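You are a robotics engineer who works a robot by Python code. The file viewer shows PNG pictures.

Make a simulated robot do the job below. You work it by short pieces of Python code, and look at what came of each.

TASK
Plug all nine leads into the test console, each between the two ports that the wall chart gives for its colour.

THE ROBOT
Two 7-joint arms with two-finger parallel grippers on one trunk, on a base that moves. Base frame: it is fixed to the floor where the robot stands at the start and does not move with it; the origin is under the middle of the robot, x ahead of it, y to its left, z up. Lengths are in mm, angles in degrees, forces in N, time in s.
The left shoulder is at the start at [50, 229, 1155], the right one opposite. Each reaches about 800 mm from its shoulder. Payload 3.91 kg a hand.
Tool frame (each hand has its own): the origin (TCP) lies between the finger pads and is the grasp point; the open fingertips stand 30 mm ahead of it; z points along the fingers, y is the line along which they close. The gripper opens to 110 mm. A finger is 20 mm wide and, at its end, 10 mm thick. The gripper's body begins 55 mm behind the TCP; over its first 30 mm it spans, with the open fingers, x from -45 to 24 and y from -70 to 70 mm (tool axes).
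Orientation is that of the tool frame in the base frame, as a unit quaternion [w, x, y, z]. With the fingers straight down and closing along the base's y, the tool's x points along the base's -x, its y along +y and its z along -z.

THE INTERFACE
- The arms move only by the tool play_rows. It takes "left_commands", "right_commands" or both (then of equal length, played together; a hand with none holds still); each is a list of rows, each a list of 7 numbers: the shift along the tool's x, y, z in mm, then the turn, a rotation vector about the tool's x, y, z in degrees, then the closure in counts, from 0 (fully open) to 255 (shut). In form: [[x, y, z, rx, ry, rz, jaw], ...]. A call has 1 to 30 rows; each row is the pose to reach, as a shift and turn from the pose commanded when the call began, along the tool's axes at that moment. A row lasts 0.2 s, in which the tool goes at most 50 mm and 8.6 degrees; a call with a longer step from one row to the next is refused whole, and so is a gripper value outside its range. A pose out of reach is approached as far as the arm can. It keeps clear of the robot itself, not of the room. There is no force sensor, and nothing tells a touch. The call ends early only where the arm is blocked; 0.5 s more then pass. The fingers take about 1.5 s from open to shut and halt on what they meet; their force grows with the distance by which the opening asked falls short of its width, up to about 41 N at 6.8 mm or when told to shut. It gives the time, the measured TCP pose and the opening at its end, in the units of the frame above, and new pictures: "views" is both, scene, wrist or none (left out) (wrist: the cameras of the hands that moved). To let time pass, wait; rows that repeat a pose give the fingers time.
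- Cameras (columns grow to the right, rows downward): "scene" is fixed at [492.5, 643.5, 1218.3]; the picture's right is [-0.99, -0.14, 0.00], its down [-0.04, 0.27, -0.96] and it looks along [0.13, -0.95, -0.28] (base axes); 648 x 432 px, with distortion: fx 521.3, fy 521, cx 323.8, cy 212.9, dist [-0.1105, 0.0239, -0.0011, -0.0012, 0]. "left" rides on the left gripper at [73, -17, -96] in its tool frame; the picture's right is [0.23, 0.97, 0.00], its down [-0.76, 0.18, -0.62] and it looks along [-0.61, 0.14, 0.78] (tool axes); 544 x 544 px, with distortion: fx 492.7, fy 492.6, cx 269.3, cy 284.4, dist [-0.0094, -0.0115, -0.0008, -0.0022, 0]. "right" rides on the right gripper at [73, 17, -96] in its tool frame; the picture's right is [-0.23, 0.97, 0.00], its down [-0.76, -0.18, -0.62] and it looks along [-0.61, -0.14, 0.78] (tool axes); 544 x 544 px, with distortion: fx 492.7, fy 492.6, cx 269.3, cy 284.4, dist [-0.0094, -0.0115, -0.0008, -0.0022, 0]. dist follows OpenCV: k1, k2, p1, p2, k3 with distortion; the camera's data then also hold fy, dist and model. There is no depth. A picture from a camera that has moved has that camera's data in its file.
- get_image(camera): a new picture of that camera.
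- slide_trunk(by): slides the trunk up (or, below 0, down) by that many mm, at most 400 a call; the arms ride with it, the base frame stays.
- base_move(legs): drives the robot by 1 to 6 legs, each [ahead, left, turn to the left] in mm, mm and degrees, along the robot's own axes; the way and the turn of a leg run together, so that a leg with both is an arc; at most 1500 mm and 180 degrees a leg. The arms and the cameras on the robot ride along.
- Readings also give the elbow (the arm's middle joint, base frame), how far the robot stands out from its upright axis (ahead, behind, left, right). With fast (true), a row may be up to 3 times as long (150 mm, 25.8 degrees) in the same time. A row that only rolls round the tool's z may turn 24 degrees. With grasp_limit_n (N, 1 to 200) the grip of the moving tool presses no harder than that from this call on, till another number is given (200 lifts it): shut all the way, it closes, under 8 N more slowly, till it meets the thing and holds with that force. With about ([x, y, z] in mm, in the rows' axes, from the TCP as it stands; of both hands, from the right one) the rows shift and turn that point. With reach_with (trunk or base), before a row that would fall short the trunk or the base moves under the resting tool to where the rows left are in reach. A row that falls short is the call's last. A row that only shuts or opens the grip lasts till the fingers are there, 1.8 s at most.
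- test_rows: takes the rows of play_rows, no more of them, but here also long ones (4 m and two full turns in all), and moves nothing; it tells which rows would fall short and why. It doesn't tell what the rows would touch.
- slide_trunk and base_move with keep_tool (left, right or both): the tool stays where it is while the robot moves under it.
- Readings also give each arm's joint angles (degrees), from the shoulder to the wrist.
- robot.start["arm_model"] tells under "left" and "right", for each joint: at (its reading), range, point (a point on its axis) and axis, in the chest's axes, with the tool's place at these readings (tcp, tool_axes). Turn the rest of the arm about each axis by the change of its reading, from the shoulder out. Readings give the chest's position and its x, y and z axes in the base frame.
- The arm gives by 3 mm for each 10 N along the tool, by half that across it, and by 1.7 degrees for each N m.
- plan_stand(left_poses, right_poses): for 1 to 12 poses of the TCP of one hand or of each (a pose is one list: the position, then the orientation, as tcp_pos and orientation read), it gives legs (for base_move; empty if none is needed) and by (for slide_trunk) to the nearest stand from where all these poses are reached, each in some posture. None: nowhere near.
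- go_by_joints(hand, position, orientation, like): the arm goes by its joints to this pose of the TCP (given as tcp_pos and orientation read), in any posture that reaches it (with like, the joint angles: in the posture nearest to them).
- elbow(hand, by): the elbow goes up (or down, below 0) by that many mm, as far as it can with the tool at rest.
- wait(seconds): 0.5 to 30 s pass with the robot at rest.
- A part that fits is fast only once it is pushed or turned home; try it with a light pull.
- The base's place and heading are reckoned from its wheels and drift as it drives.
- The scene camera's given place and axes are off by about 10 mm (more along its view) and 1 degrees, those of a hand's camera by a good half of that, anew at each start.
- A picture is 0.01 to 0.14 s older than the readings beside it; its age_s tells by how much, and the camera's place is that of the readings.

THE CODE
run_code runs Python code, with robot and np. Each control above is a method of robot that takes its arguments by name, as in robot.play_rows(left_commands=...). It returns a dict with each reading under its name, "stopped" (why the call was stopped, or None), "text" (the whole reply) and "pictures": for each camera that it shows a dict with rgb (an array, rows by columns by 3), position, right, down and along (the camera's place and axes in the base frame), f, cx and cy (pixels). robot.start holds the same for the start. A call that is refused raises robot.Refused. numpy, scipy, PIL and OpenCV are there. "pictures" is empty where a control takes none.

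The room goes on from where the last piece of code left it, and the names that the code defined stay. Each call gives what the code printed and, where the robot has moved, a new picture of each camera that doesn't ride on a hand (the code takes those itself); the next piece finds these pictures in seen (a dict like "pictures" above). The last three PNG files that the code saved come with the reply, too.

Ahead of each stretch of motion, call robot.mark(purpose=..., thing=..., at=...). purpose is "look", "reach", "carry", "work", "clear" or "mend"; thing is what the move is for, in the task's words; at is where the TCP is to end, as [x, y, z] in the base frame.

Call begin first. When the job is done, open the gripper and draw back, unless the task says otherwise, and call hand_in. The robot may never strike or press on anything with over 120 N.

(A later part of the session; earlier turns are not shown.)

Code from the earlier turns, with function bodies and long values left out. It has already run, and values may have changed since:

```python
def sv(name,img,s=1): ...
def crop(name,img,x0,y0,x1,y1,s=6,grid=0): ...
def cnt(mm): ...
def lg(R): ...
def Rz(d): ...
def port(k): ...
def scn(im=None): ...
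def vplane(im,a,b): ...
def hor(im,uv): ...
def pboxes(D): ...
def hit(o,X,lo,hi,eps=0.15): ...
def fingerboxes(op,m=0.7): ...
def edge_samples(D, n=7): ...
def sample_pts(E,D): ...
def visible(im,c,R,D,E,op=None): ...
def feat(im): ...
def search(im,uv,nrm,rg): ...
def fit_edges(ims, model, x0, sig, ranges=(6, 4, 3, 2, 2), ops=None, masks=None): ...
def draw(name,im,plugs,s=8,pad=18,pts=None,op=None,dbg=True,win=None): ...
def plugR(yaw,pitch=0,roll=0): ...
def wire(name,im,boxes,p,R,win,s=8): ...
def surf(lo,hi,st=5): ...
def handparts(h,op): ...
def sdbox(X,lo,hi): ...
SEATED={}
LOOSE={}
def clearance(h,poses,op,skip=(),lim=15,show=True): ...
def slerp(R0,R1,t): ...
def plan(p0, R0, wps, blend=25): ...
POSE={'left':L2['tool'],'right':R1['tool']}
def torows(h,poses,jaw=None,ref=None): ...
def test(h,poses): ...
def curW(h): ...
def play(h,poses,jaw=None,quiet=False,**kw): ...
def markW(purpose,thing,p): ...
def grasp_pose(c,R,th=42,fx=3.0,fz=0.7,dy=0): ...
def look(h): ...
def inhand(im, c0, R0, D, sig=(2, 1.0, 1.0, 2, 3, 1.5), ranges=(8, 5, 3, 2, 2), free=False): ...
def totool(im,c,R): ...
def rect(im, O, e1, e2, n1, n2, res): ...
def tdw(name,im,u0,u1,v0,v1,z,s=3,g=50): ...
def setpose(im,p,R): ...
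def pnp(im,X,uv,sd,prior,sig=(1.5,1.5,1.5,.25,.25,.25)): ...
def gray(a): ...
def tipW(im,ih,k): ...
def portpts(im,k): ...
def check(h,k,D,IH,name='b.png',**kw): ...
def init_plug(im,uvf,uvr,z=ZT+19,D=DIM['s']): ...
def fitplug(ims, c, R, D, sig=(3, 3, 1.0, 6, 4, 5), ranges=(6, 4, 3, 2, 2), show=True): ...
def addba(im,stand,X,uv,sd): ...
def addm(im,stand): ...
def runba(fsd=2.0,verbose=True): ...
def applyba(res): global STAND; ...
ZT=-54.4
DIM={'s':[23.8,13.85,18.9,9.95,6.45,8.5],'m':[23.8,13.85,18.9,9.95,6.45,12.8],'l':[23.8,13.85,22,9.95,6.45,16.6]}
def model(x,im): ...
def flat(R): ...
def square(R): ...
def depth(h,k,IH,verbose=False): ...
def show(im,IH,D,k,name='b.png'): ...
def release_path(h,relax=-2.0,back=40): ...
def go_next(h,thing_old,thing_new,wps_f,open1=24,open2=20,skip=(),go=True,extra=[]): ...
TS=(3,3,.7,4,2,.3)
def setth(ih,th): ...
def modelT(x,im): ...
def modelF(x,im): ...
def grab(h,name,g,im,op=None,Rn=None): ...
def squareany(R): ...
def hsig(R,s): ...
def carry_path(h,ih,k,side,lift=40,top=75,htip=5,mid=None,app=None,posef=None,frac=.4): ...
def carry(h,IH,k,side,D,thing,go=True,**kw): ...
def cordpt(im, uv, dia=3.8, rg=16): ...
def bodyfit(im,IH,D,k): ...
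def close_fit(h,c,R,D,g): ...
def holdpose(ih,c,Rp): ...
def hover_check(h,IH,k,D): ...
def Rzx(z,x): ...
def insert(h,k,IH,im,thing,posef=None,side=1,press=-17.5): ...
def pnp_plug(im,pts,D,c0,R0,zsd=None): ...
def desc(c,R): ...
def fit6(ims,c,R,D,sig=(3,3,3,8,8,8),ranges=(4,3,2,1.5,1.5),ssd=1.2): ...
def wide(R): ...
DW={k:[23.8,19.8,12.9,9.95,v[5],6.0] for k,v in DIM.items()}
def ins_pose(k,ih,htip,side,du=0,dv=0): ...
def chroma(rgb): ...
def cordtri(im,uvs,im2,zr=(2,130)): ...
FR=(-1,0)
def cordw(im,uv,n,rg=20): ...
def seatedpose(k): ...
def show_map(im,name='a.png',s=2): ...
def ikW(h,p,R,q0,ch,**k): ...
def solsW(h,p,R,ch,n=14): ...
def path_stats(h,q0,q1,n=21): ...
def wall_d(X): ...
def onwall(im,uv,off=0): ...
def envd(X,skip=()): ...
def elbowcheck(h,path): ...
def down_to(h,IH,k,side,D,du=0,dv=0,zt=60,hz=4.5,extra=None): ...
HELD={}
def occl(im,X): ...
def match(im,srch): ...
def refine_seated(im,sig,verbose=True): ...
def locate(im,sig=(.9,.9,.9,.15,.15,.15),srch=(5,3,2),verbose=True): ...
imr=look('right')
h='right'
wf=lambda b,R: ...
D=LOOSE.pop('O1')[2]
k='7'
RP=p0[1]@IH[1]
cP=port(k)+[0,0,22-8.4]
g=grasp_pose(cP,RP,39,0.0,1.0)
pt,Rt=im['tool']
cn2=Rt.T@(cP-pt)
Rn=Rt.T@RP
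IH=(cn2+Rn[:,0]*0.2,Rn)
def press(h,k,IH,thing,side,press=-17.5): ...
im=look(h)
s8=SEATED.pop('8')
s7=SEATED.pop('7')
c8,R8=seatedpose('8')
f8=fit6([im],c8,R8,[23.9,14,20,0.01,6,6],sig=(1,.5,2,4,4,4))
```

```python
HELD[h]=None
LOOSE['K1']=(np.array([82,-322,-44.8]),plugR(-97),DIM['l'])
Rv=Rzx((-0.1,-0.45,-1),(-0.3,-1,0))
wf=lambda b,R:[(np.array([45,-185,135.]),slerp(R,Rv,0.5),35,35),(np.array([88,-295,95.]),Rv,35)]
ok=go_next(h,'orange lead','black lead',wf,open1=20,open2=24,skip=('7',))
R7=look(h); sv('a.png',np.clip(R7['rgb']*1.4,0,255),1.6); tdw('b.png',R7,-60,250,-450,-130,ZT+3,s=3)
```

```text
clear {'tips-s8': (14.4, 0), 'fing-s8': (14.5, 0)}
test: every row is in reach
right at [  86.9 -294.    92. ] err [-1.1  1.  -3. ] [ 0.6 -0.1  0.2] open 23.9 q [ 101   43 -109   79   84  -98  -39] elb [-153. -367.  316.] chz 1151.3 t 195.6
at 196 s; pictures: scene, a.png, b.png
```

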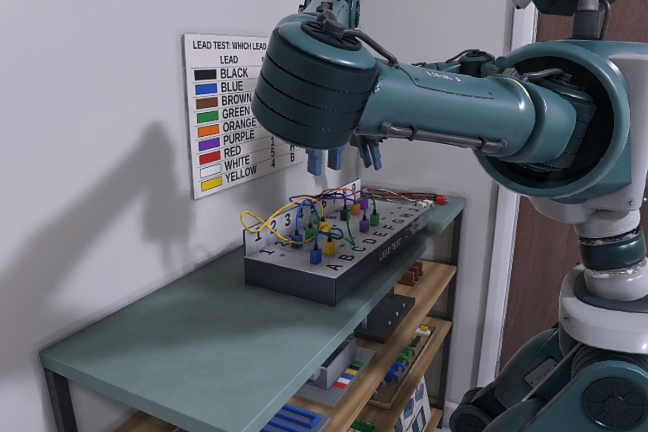

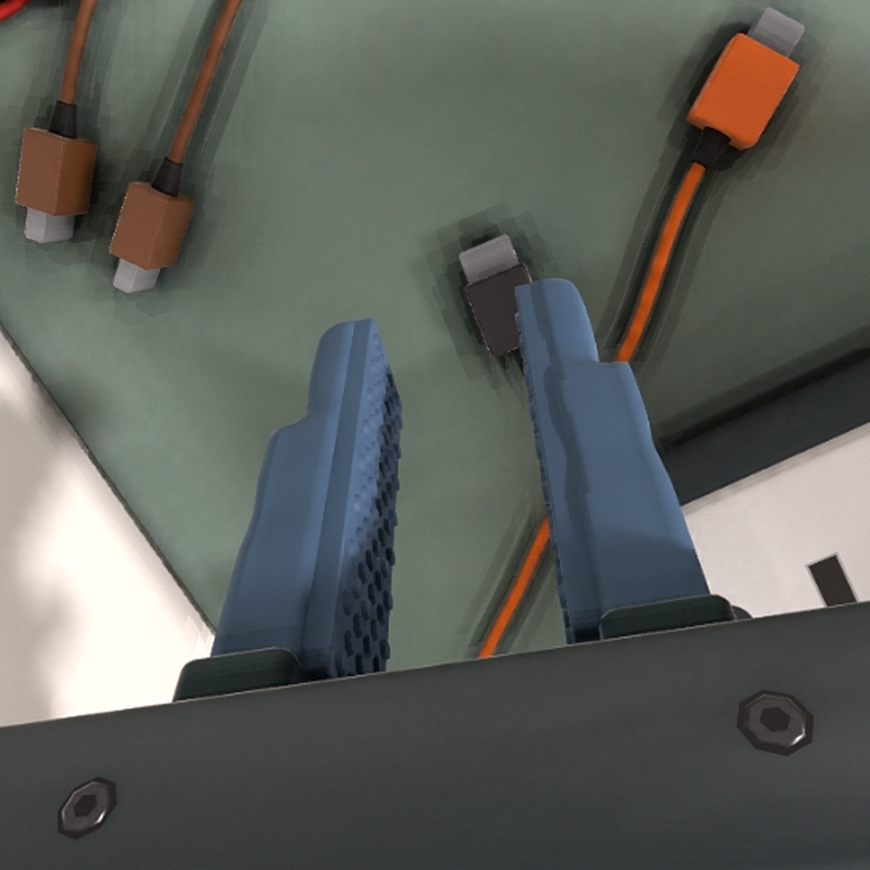

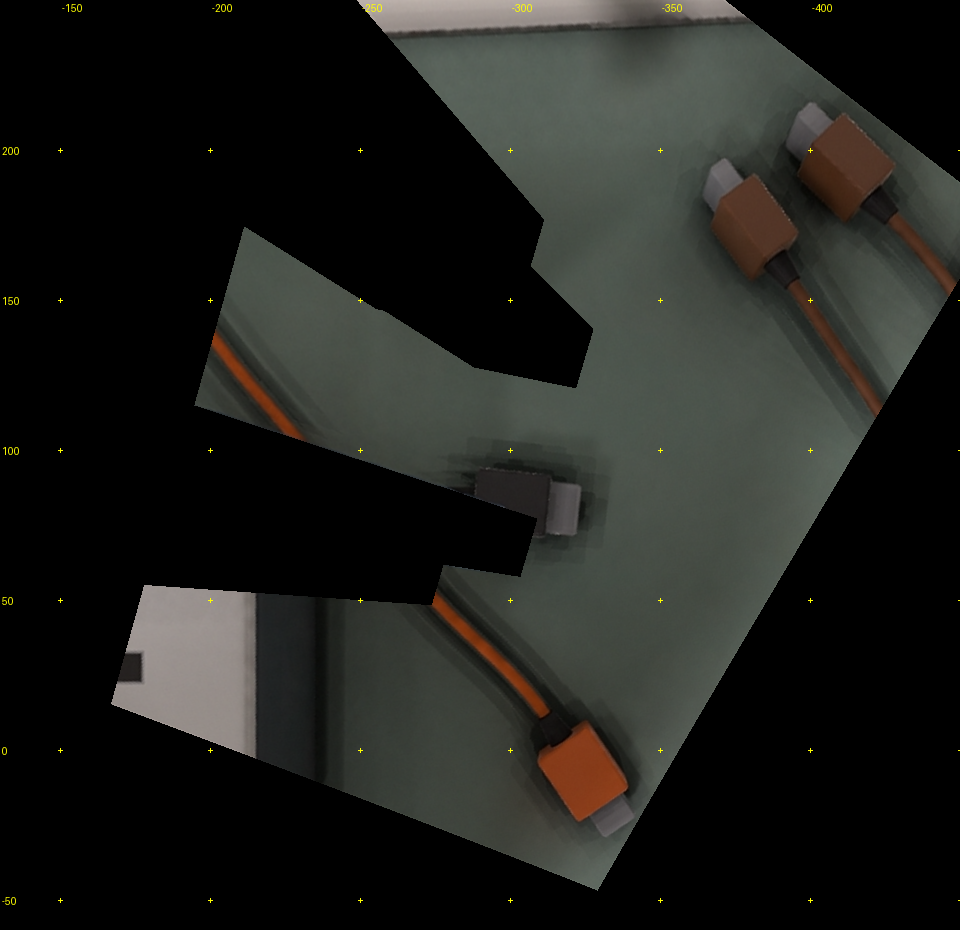

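```python
crop('a.png',np.clip(R7['rgb']*2,0,255),260,120,380,260,6,20)
c0=np.array([80.5,-302,-47.8]); K=fitplug([R7],c0,plugR(-92),DW['l'],sig=TS)
O=fitplug([R7],np.array([-6.5,-324,-47.8]),plugR(-145),DW['m'],sig=TS)
draw('b.png',R7,[K,O],pad=20)
LOOSE['K1']=K; LOOSE['O2']=O
for th in (70,76,82,88):
    g=grasp_pose(K[0],K[1],th,0,-2); print(th,g[0].round(1)); clearance(h,[g],30,skip=('K1',))
for cc,yw in (((95,-345),-100),((100,-345),-108),((95,-355),-100),((105,-340),-115)):
    g=grasp_pose(np.r_[cc,-47.8],plugR(yw),44,1,3); print(cc,yw); clearance(h,[g],28,skip=('K1',))
```

```text
plug [  82.09 -301.    -47.41] yaw -96.8 nose-down 1.0 y-axis tilt -0.1 sd [0.14 0.08 0.66 0.51 0.87 0.3 ] rms 0.27
plug [  -5.53 -323.98  -47.76] yaw -145.4 nose-down -0.9 y-axis tilt 0.1 sd [0.18 0.07 0.56 0.4  0.71 0.28] rms 0.27
70 [  83.3 -291.3  -21. ]
clear {'body-plate': (-1.2, 0), 'tips-table': (1.7, 0)}
76 [  82.9 -294.3  -20.2]
clear {'body-plate': (0.2, 0), 'tips-table': (2.7, 0)}
82 [  82.5 -297.4  -19.6]
clear {'tips-table': (3.8, 0), 'body-plate': (9.0, 0)}
88 [  82.2 -300.5  -19.4]
clear {'tips-table': (4.8, 0)}
(95, -345) -100
clear {'body-plate': (-2.5, 0), 'wrist-plate': (-2.3, 0), 'body-console': (-0.6, 0), 'tips-table': (2.4, 0)}
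(100, -345) -108
clear {'body-plate': (-0.6, 0), 'tips-table': (2.4, 0), 'wrist-plate': (8.2, 0), 'body-console': (13.2, 0)}
(95, -355) -100
clear {'body-plate': (-0.8, 0), 'wrist-plate': (2.1, 0), 'tips-table': (2.4, 0), 'body-console': (5.2, 0)}
(105, -340) -115
clear {'tips-table': (2.4, 0), 'body-plate': (5.4, 0), 'body-console': (8.6, 0), 'wrist-wall': (14.0, 0)}
at 196 s; pictures: a.png, b.png
```

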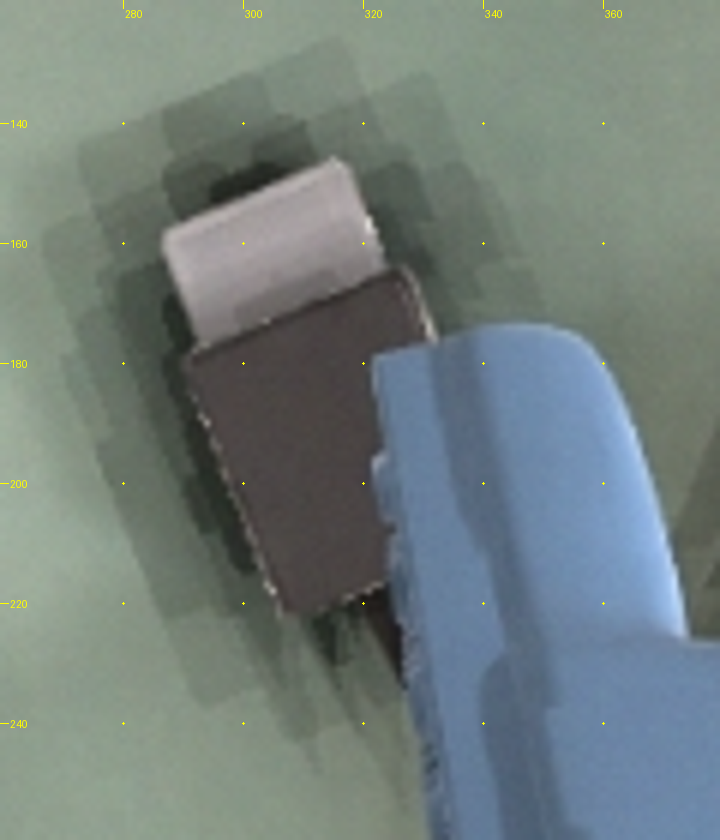

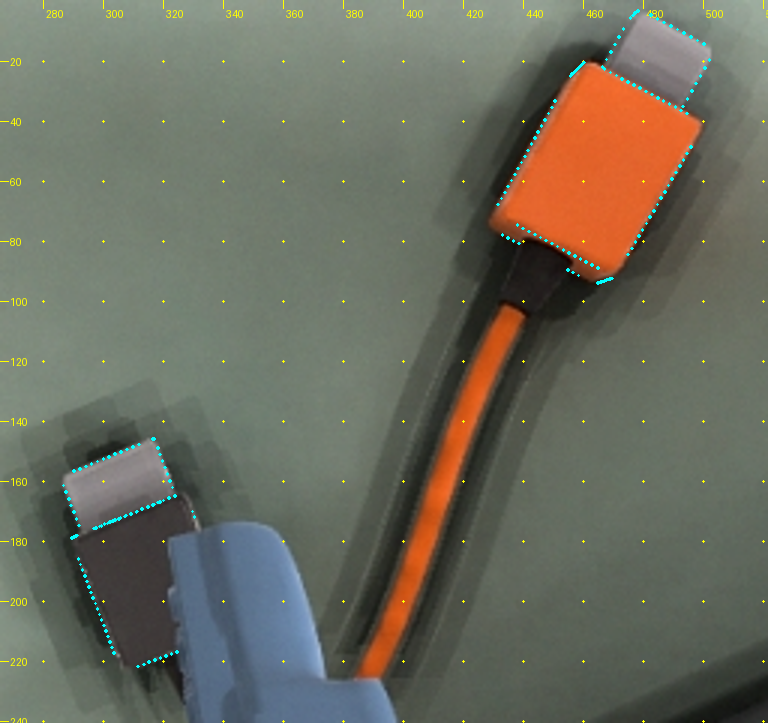

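```python
res=[]
for u in (100,110,120):
    for v in (-335,-345,-355):
        for yw in (-105,-112,-120):
            g=grasp_pose(np.r_[u,v,-47.8],plugR(yw),46,1,3); b=clearance(h,[g],28,skip=('K1',),show=False)
            m=min([(vv[0],kk) for kk,vv in b.items() if kk!=('tips','table')]+[(15,'')]); res.append((m[0],u,v,yw,m[1]))
for r_ in sorted(res,key=lambda t:-t[0])[:12]: print(r_)
g0=grasp_pose(K[0],flat(K[1]),83,0,-2)
c1=np.array([112,-346,-47.8]);R1_=plugR(-112)
g1=grasp_pose(c1,R1_,83,0,-2); g2=grasp_pose(c1,R1_,46,1,3)
IHn=(g2[1].T@(c1-g2[0]),g2[1].T@R1_)
print(test(h,[g0,g1,g2])['text'][:10]); elbowcheck(h,[g0,g1,g2])
pc=ins_pose('C',IHn,-17,FR); print(pc[0],pc[1].round(2)); clearance(h,[ins_pose('C',IHn,-10,FR)],20)
seq=plan(*g2,[(g2[0]+[0,0,150],g2[1],60),(port('C')+[-20,0,140],Rzx((0.25,0,-1),(-1,0,0)),60),(*pc,60)]); test(h,seq); elbowcheck(h,[g0,g1,g2]+seq)
```

```text
(10.9, 110, -355, -112, ('body', 'plate'))
(10.2, 100, -355, -120, ('wrist', 'wall'))
(9.7, 100, -345, -120, ('wrist', 'wall'))
(9.3, 120, -355, -112, ('wrist', 'wall'))
(8.8, 120, -345, -112, ('wrist', 'wall'))
(8.4, 120, -335, -112, ('wrist', 'wall'))
(7.1, 120, -355, -105, ('body', 'plate'))
(7.0, 110, -345, -112, ('body', 'plate'))
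(6.4, 100, -335, -120, ('body', 'plate'))
(5.0, 120, -345, -105, ('body', 'plate'))
(4.6, 100, -355, -105, ('body', 'plate'))
(3.2, 110, -335, -112, ('body', 'plate'))
test: every row is in reach
every row 
model elbow: wall 85 minz 235 end [ -99. -270.  235.] [  84.   22. -119.   42.   78.  -95.  -45.]
[-59.68  98.25  24.84] [[-0.69  0.    0.72]
 [ 0.    1.    0.  ]
 [-0.72  0.   -0.69]]
clear {'tips-console': (3.8, 0)}
test: every row is in reach
model elbow: wall 85 minz 235 end [ -84. -133.  313.] [  99.   -4. -120.  117.   45.  -87.  132.]
at 196 s; pictures: scene
```

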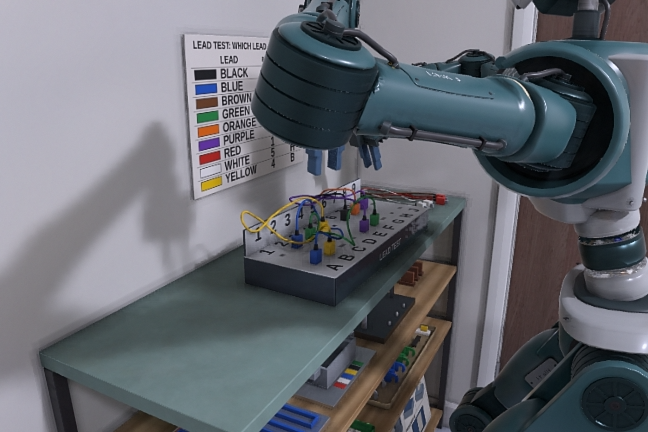

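```python
POSE[h]=curW(h); markW('reach','black lead',g0[0])
path=plan(*POSE[h],[(g0[0]+[0,0,36],g0[1],25)]); clearance(h,path,30)
play(h,path,cnt(29)); im=look(h)
K=fitplug([im],*K,sig=TS); draw('b.png',im,[K],pad=50); sv('a.png',np.clip(im['rgb']*1.4,0,255),1.3)
```

```text
clear {}
right at [  83.4 -297.5   17.6] err [ 0.9 -0.1  1.2] [-0.6  0.  -0. ] open 28.6 q [  92   51 -107   81   88  -80  -52] elb [-177. -399.  280.] chz 1149.8 t 196.7
plug [  82.23 -301.55  -46.64] yaw -96.0 nose-down 5.4 y-axis tilt -0.3 sd [0.07 0.13 0.42 0.31 0.99 0.28] rms 0.44
at 197 s; pictures: scene, b.png, a.png
```

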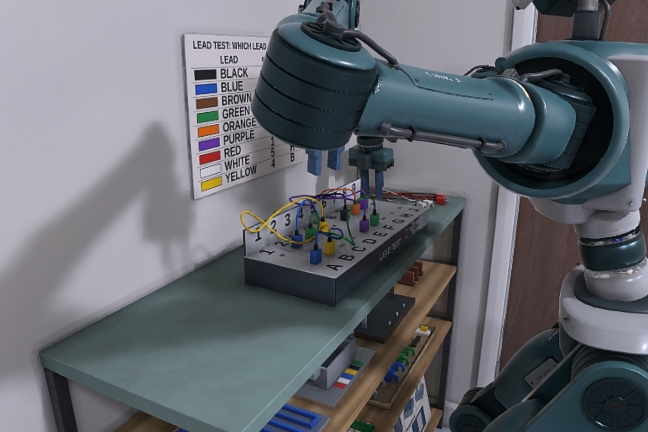

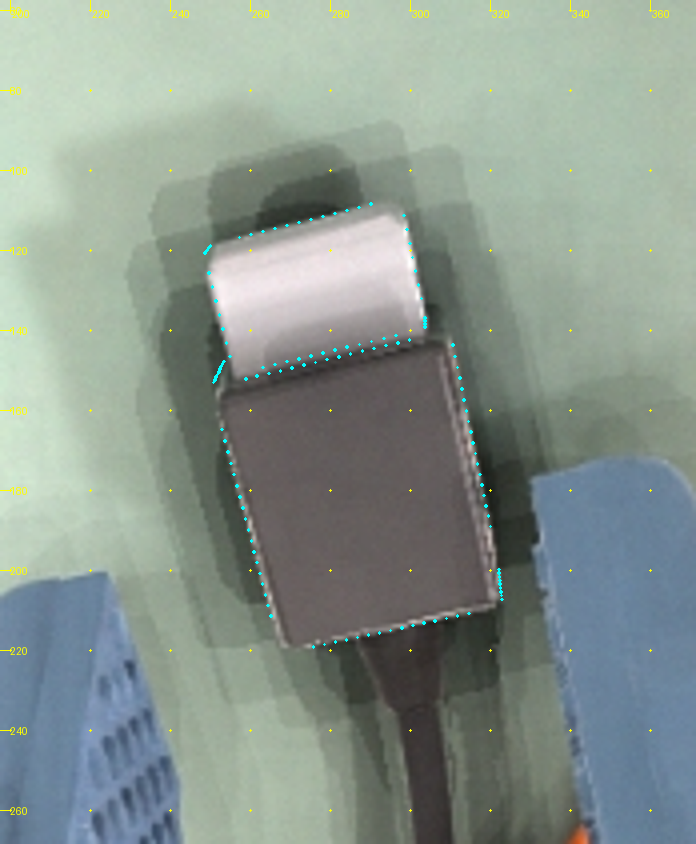

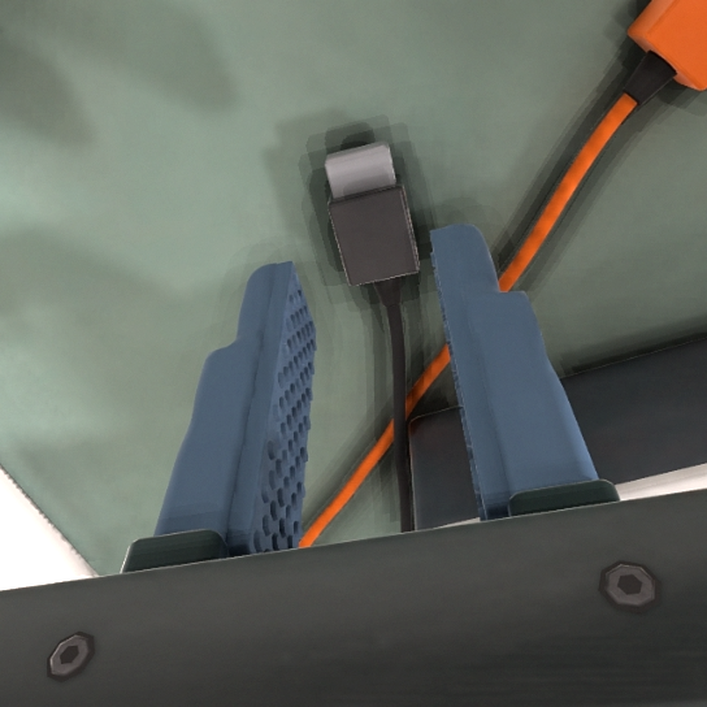

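```python
K=(np.r_[K[0][:2],-47.5],flat(K[1]),K[2]); LOOSE['K1']=K
g0=grasp_pose(K[0],K[1],83,0,-2); POSE[h]=im['tool']
path=plan(*POSE[h],[(*g0,12)]); clearance(h,path,29,skip=('K1',))
play(h,path,quiet=True); play(h,[g0],255)
c1=np.array([111,-348,-47.5]);R1_=plugR(-112); g1=grasp_pose(c1,R1_,83,0,-2)
markW('work','black lead, drawn out of the corner',g1[0])
path=plan(*g0,[(g0[0]+[3,-5,3],g0[1],8,4),(g1[0]+[-3,5,3],g1[1],16,4),(*g1,8)])
play(h,path); im=look(h); sv('a.png',np.clip(im['rgb']*1.4,0,255),1.3)
```

```text
clear {'tips-table': (3.7, 3), 'body-plate': (9.6, 3)}
right at [  82.7 -299.3  -18.3] err [ 0.  -1.4  1.4] [ 0.8  0.2 -0.3] open 18.8 q [  88   50 -107   78   87  -76  -54] elb [-175. -398.  261.] chz 1149.8 t 198.5
right at [ 110.7 -345.5  -19.7] err [-1.7 -0.9  0. ] [ 0.2 -0.1 -0.1] open 18.8 q [  86   46 -106   62   91  -76  -51] elb [-161. -383.  256.] chz 1152.4 t 199.9
at 200 s; pictures: scene, a.png
```

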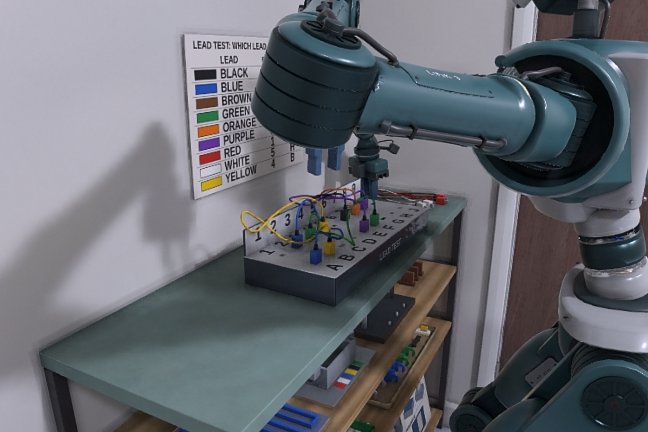

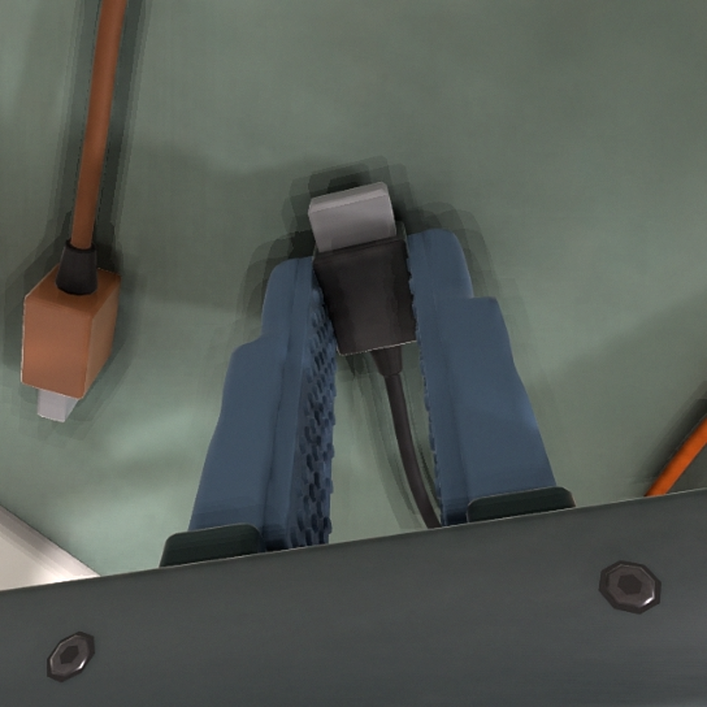

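```python
g2=grasp_pose(c1,R1_,45.5,1,3.2); LOOSE['K1']=(c1,R1_,DW['l'])
markW('reach','black lead',g2[0])
ps=[grasp_pose(c1,R1_,th,fx,fz) for th,fx,fz in zip(np.linspace(83,45.5,6),np.linspace(0,1,6),(-2,0,1.5,2.6,3.2,3.2))][1:]
clearance(h,ps,24,skip=('K1',))
play(h,[g1],cnt(24),quiet=True); play(h,ps); im=look(h)
K=fitplug([im],c1,R1_,DW['l'],sig=(4,4,.7,5,3,.5),ranges=(12,8,4,3,2)); draw('b.png',im,[K],pad=50); sv('a.png',np.clip(im['rgb']*1.4,0,255),1.3)
```

```text
clear {'tips-table': (3.1, 4), 'body-plate': (8.9, 3)}
right at [ 117.8 -330.   -21.8] err [-0.7 -0.6  1.1] [0.4 0.3 0.2] open 23.8 q [  83   22 -118   43   77  -96  -45] elb [-100. -271.  234.] chz 1152.3 t 201.9
plug [ 112.48 -347.93  -47.44] yaw -101.7 nose-down 0.2 y-axis tilt -0.0 sd [0.14 0.4  0.62 1.19 2.93 0.5 ] rms 0.31
at 202 s; pictures: scene, b.png, a.png
```

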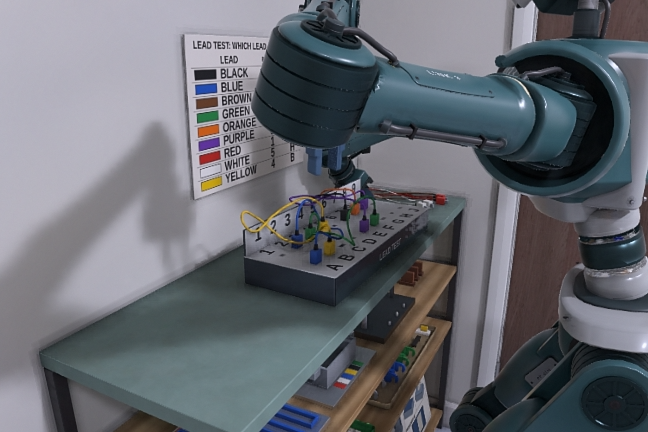

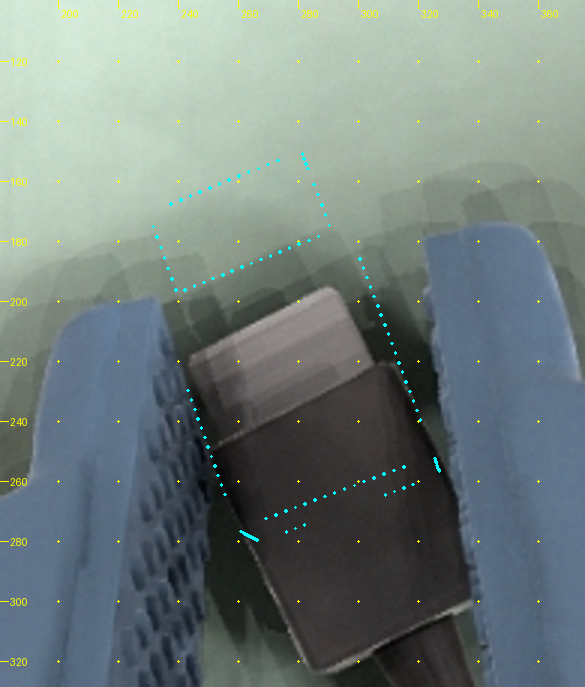

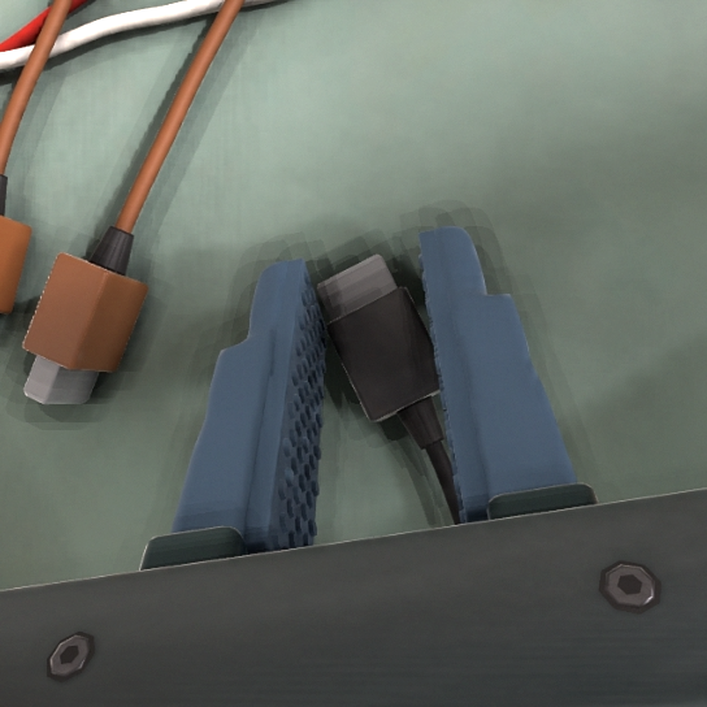

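```python
c,yw=init_plug(im,(281,235),(314,312),z=-41.3); c[2]=-47.6
K=fitplug([im],c,plugR(yw),DW['l'],sig=TS); draw('b.png',im,[K],pad=50)
print('tool',im['tool'][0]); clearance(h,[im['tool']],24,skip=('K1',))
for th in (45,48,51):
    for yw in (-112,-116,-120):
        g=grasp_pose(np.r_[K[0][:2],-47.5],plugR(yw),th,1.5,3.2); print(th,yw,end=' '); clearance(h,[g],24,skip=('K1',))
```

```text
init len 23.9
plug [ 114.84 -333.46  -47.04] yaw -96.4 nose-down -1.4 y-axis tilt -0.0 sd [0.06 0.11 0.42 0.3  0.74 0.3 ] rms 0.30
tool [ 117.81 -329.99  -22.09]
clear {'tips-table': (3.7, 0), 'body-plate': (8.7, 0)}
45 -112 clear {'tips-table': (3.0, 0), 'body-console': (7.1, 0), 'body-plate': (7.4, 0), 'wrist-wall': (11.6, 0)}
45 -116 clear {'wrist-wall': (2.9, 0), 'tips-table': (3.0, 0), 'body-console': (11.6, 0), 'body-plate': (12.9, 0)}
45 -120 clear {'wrist-wall': (-7.0, 0), 'tips-table': (3.0, 0)}
48 -112 clear {'tips-table': (3.4, 0), 'body-plate': (7.1, 0), 'body-console': (11.1, 0)}
48 -116 clear {'tips-table': (3.4, 0), 'wrist-wall': (7.1, 0), 'body-plate': (12.7, 0), 'body-console': (13.0, 0)}
48 -120 clear {'wrist-wall': (-2.2, 0), 'tips-table': (3.4, 0)}
51 -112 clear {'tips-table': (3.8, 0), 'body-plate': (7.1, 0)}
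51 -116 clear {'tips-table': (3.8, 0), 'wrist-wall': (11.2, 0), 'body-plate': (12.7, 0)}
51 -120 clear {'wrist-wall': (2.9, 0), 'tips-table': (3.8, 0)}
at 202 s; pictures: b.png
```

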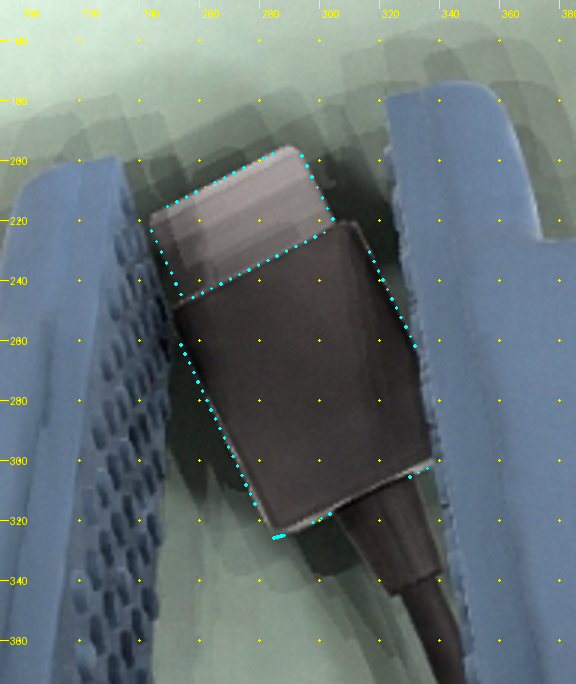

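```python
K=(np.r_[K[0][:2],-47.5],flat(K[1]),K[2]); LOOSE['K1']=K
g=grasp_pose(K[0],plugR(-111),46,1.2,3.0); POSE[h]=im['tool']
play(h,[POSE[h]],cnt(28),quiet=True); play(h,plan(*POSE[h],[(*g,8)]),quiet=True)
im=look(h); K2_=fitplug([im],*K,sig=TS); draw('a.png',im,[K2_],pad=50)
d=im['tool'][1].T@(K2_[0]-im['tool'][0]); print(d, g[1].T@(K[0]-g[0]))
if np.linalg.norm(d-g[1].T@(K[0]-g[0]))<3.0:
    play(h,[g],255); im2=look(h); Rn=squareany(g[1].T@plugR(-111)); d[1]=0.05
    IH=inhand(im2,d,Rn,K[2],sig=hsig(Rn,(3,.3,1.2,.5,2.5,.7))); pt,Rt=im2['tool'];draw('b.png',im2,[(pt+Rt@IH[0],Rt@IH[1],K[2])],pad=40)
```

```text
plug [ 115.06 -332.86  -47.24] yaw -94.6 nose-down -1.8 y-axis tilt 0.0 sd [0.07 0.17 0.48 0.28 0.65 0.29] rms 0.40
[-2.29  0.42 30.47] [-2.95  0.   31.32]
right at [ 122.1 -314.   -23.5] err [ 0.2  1.2 -0.6] [-0.3 -0.2 -0.3] open 19.0 q [  84   20 -120   42   78  -95  -44] elb [ -94. -262.  237.] chz 1152.5 t 203.9
inhand corr [ 1.49  0.08  0.16 -0.07  0.45 -0.34] sd [0.39 0.18 0.94 0.49 2.11 0.55] rms 0.28 | centre [-1.11 -0.03 31.39] tip [14.59  0.1  46.8 ] theta 45.6
at 204 s; pictures: scene, a.png, b.png
```

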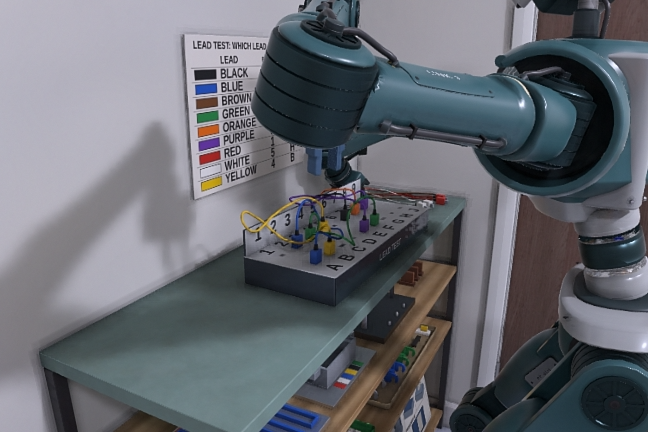

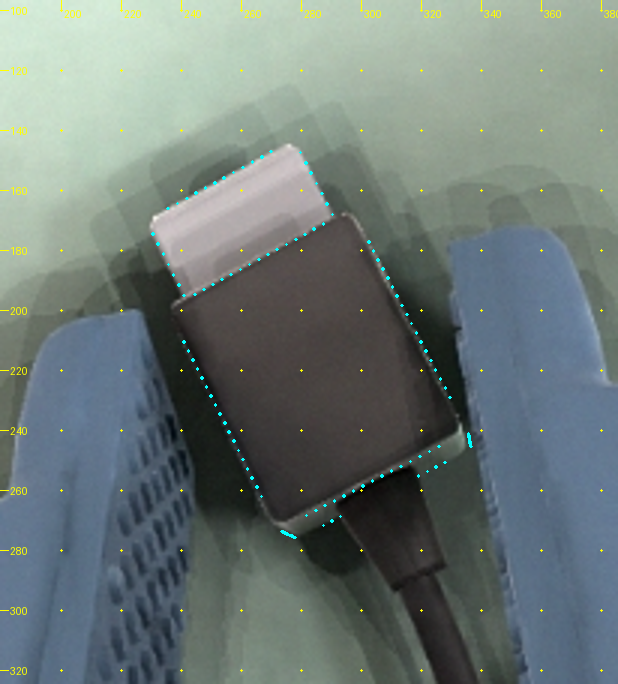

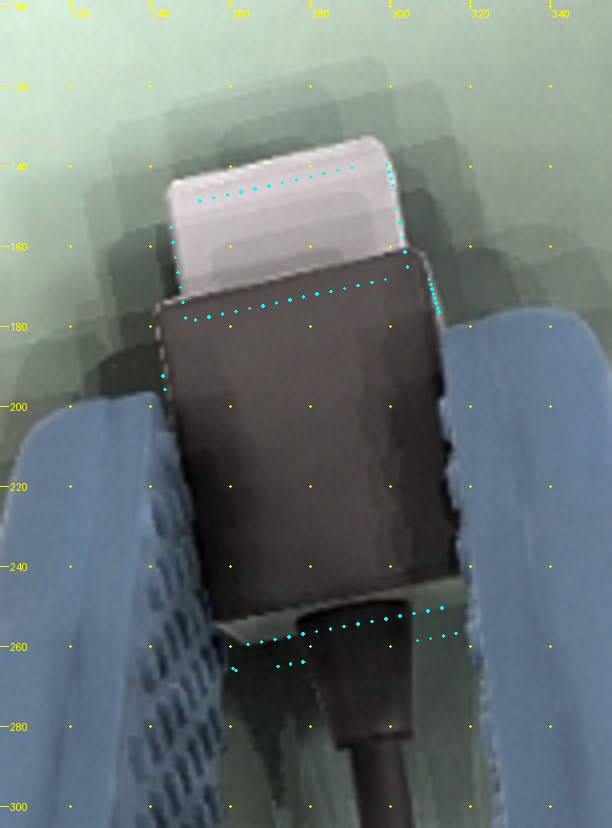

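```python
IH=inhand(im2,IH[0]+IH[1][:,0]*1.7,Rn,K[2],sig=hsig(Rn,(2,.3,.7,.5,2,.7)),ranges=(4,3,2,2)); draw('b.png',im2,[(pt+Rt@IH[0],Rt@IH[1],K[2])],pad=40)
print(pt+Rt@IH[0])
tdw('a.png',globals()['R6'],-100,250,-480,-100,ZT+3,s=1)
s=scn(); crop('a.png',np.clip(s['rgb']*1.3,0,255),230,160,400,290,6,0)
```

```text
inhand corr [ 0.1  -0.1   0.01 -0.13 -1.3  -0.26] sd [0.18 0.14 0.51 0.48 0.66 0.43] rms 0.42 | centre [ 0.18  0.08 32.65] tip [16.35  0.18 47.57] theta 47.3
[ 114.26 -335.9   -47.08]
at 204 s; pictures: b.png, a.png
```

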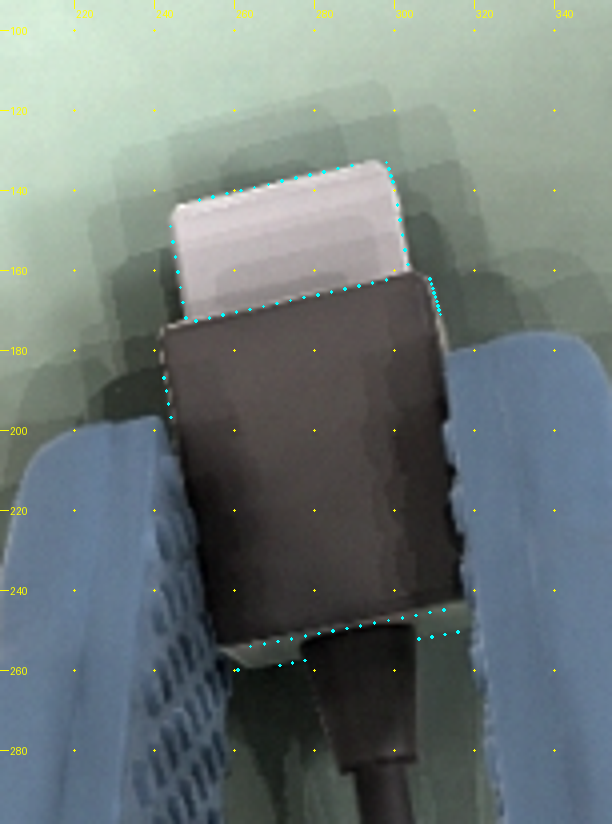

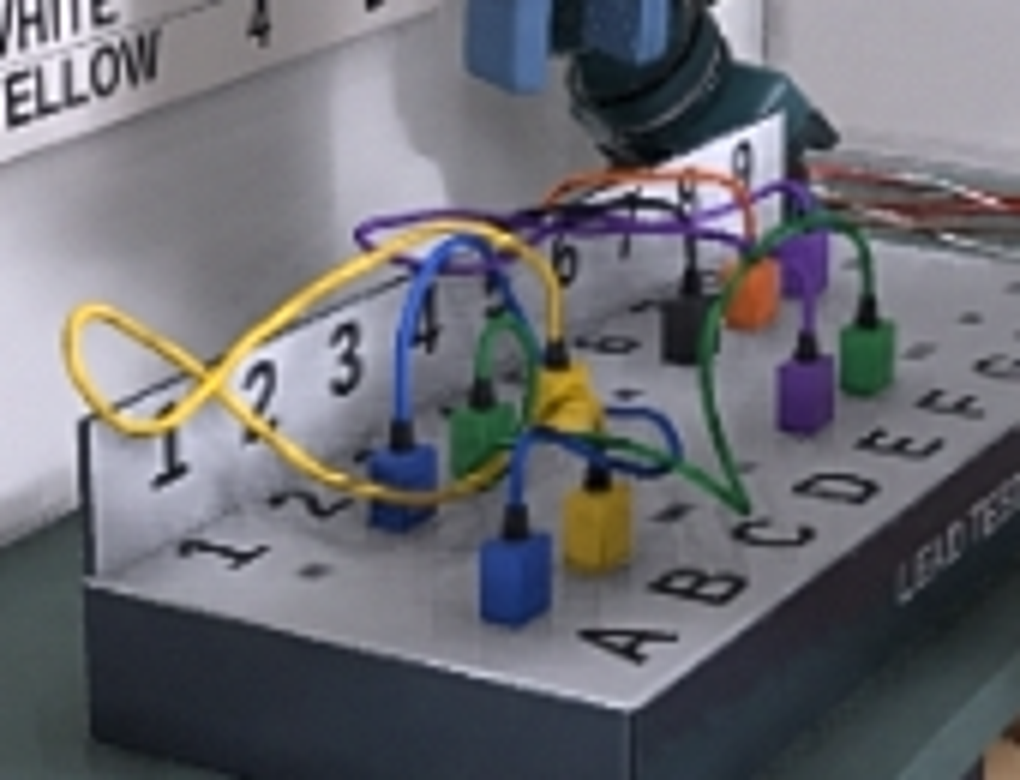

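```python
D=LOOSE.pop('K1')[2]; POSE[h]=curW(h); k='C'; p,R=POSE[h]
Rv=Rzx((0.25,0,-1),(-1,0,0)); Rm=Rzx((0,-0.1,-1),(-0.55,-0.83,0))
wps=[(p+[0,-2,45],R,18,20),(np.array([125,-270,115.]),slerp(R,Rm,0.6),35,45),(np.array([110,-130,155.]),Rm,35)]
path=plan(p,R,wps); rest=plan(*path[-1],[(np.array([50,0,155.]),slerp(Rm,Rv,0.55),35,40),(port(k)+[-22,0,138],Rv,35)])
clearance(h,path+rest,19); r=test(h,path+rest+[ins_pose(k,IH,-17,FR)]); elbowcheck(h,path+rest)
if 'every row' in r['text']:
    markW('carry','black lead, to port C',ins_pose(k,IH,4,FR)[0]); play(h,path); im=look(h); sv('a.png',np.clip(im['rgb']*1.4,0,255),1.6)
    s=scn(); crop('b.png',np.clip(s['rgb']*1.3,0,255),280,120,450,250,6,0)
```

```text
clear {'body-plate': (6.1, 0)}
test: every row is in reach
model elbow: wall 157 minz 247 end [ -93. -199.  365.] [107.   9. -97. 107.  91. -82.  98.]
right at [ 109.8 -129.7  155.6] err [-0.2  0.3  0.6] [ 0.4  0.2 -0. ] open 19.0 q [103  30 -99  75  98 -94 -12] elb [-117. -314.  337.] chz 1151.9 t 206.4
at 206 s; pictures: scene, a.png, b.png
```

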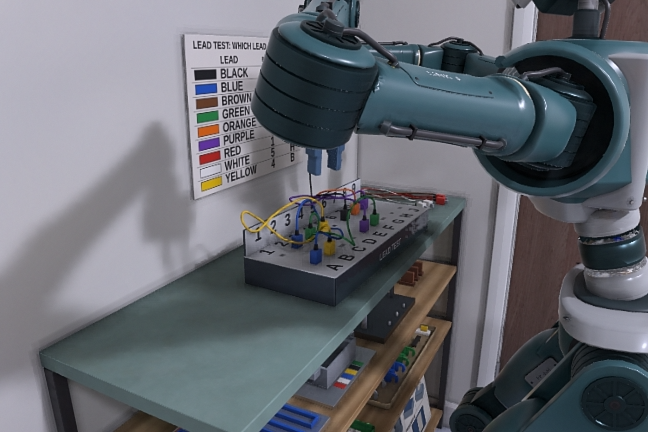

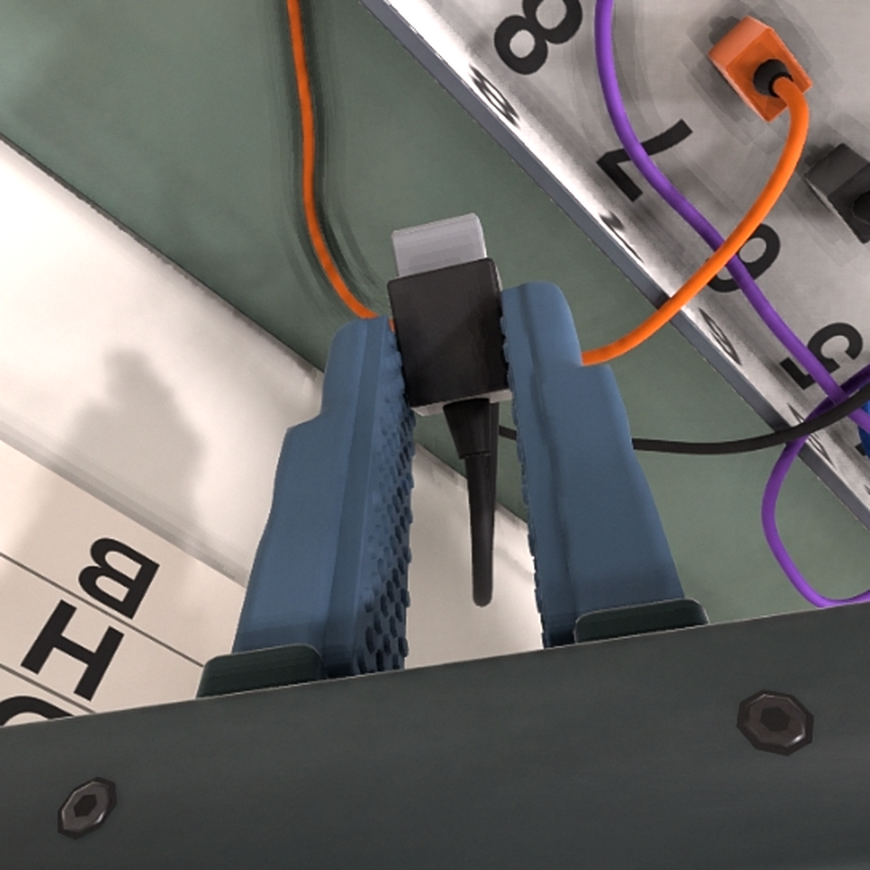

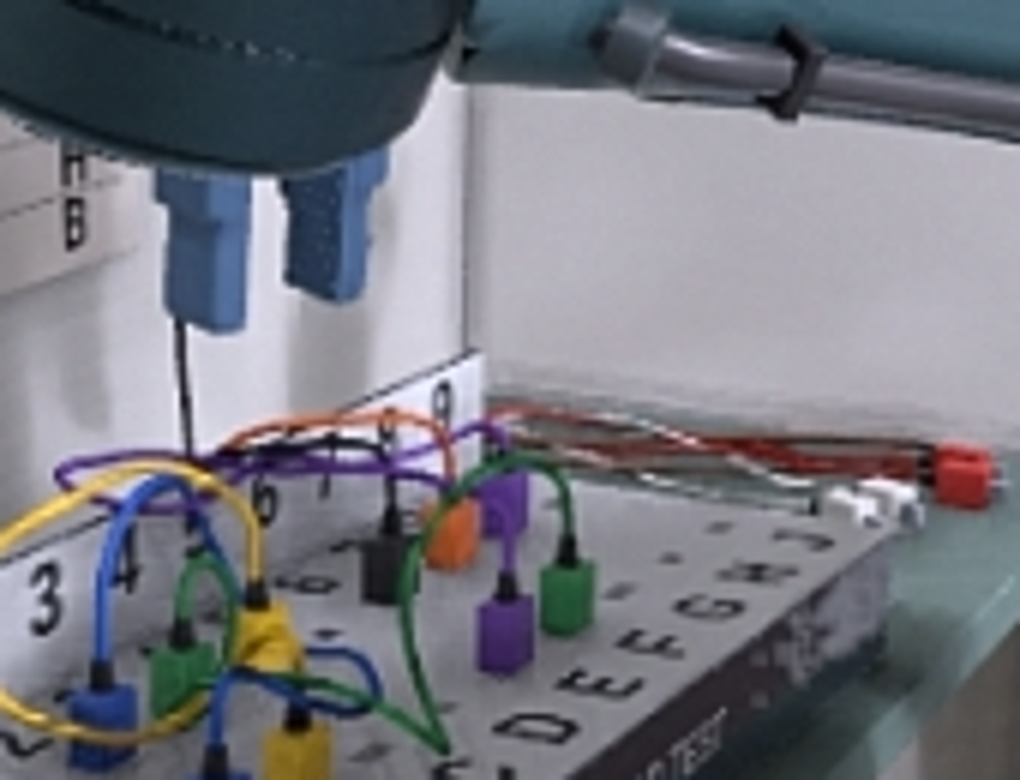

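```python
play(h,rest); im=look(h); locate(im); show_map(im); imC=im
s=scn(); crop('b.png',np.clip(s['rgb']*1.3,0,255),240,140,410,280,6,0)
```

```text
right at [-57.   95.7 139.3] err [ 0.1 -2.5  1.3] [0.3 0.3 0.1] open 19.0 q [107  10 -97 107  91 -82  97] elb [ -96. -203.  368.] chz 1150.9 t 208.7
locate [-0.86 -0.25  0.75  0.03  0.01 -0.08] sd [0.28 0.31 0.29 0.09 0.12 0.06] pC:0.4 gD:0.2 pD:0.1 gE:0.6 g1:0.2 p1:0.0 g5:0.2 p5:0.2 g6:0.2 g7:0.2
 +seated ['E', 'B', 'A', '3', '2', '4', '6', '7'] [-0.75 -0.28  0.86  0.05  0.08 -0.09] sd [0.24 0.26 0.23]
at 209 s; pictures: scene, a.png, b.png
```

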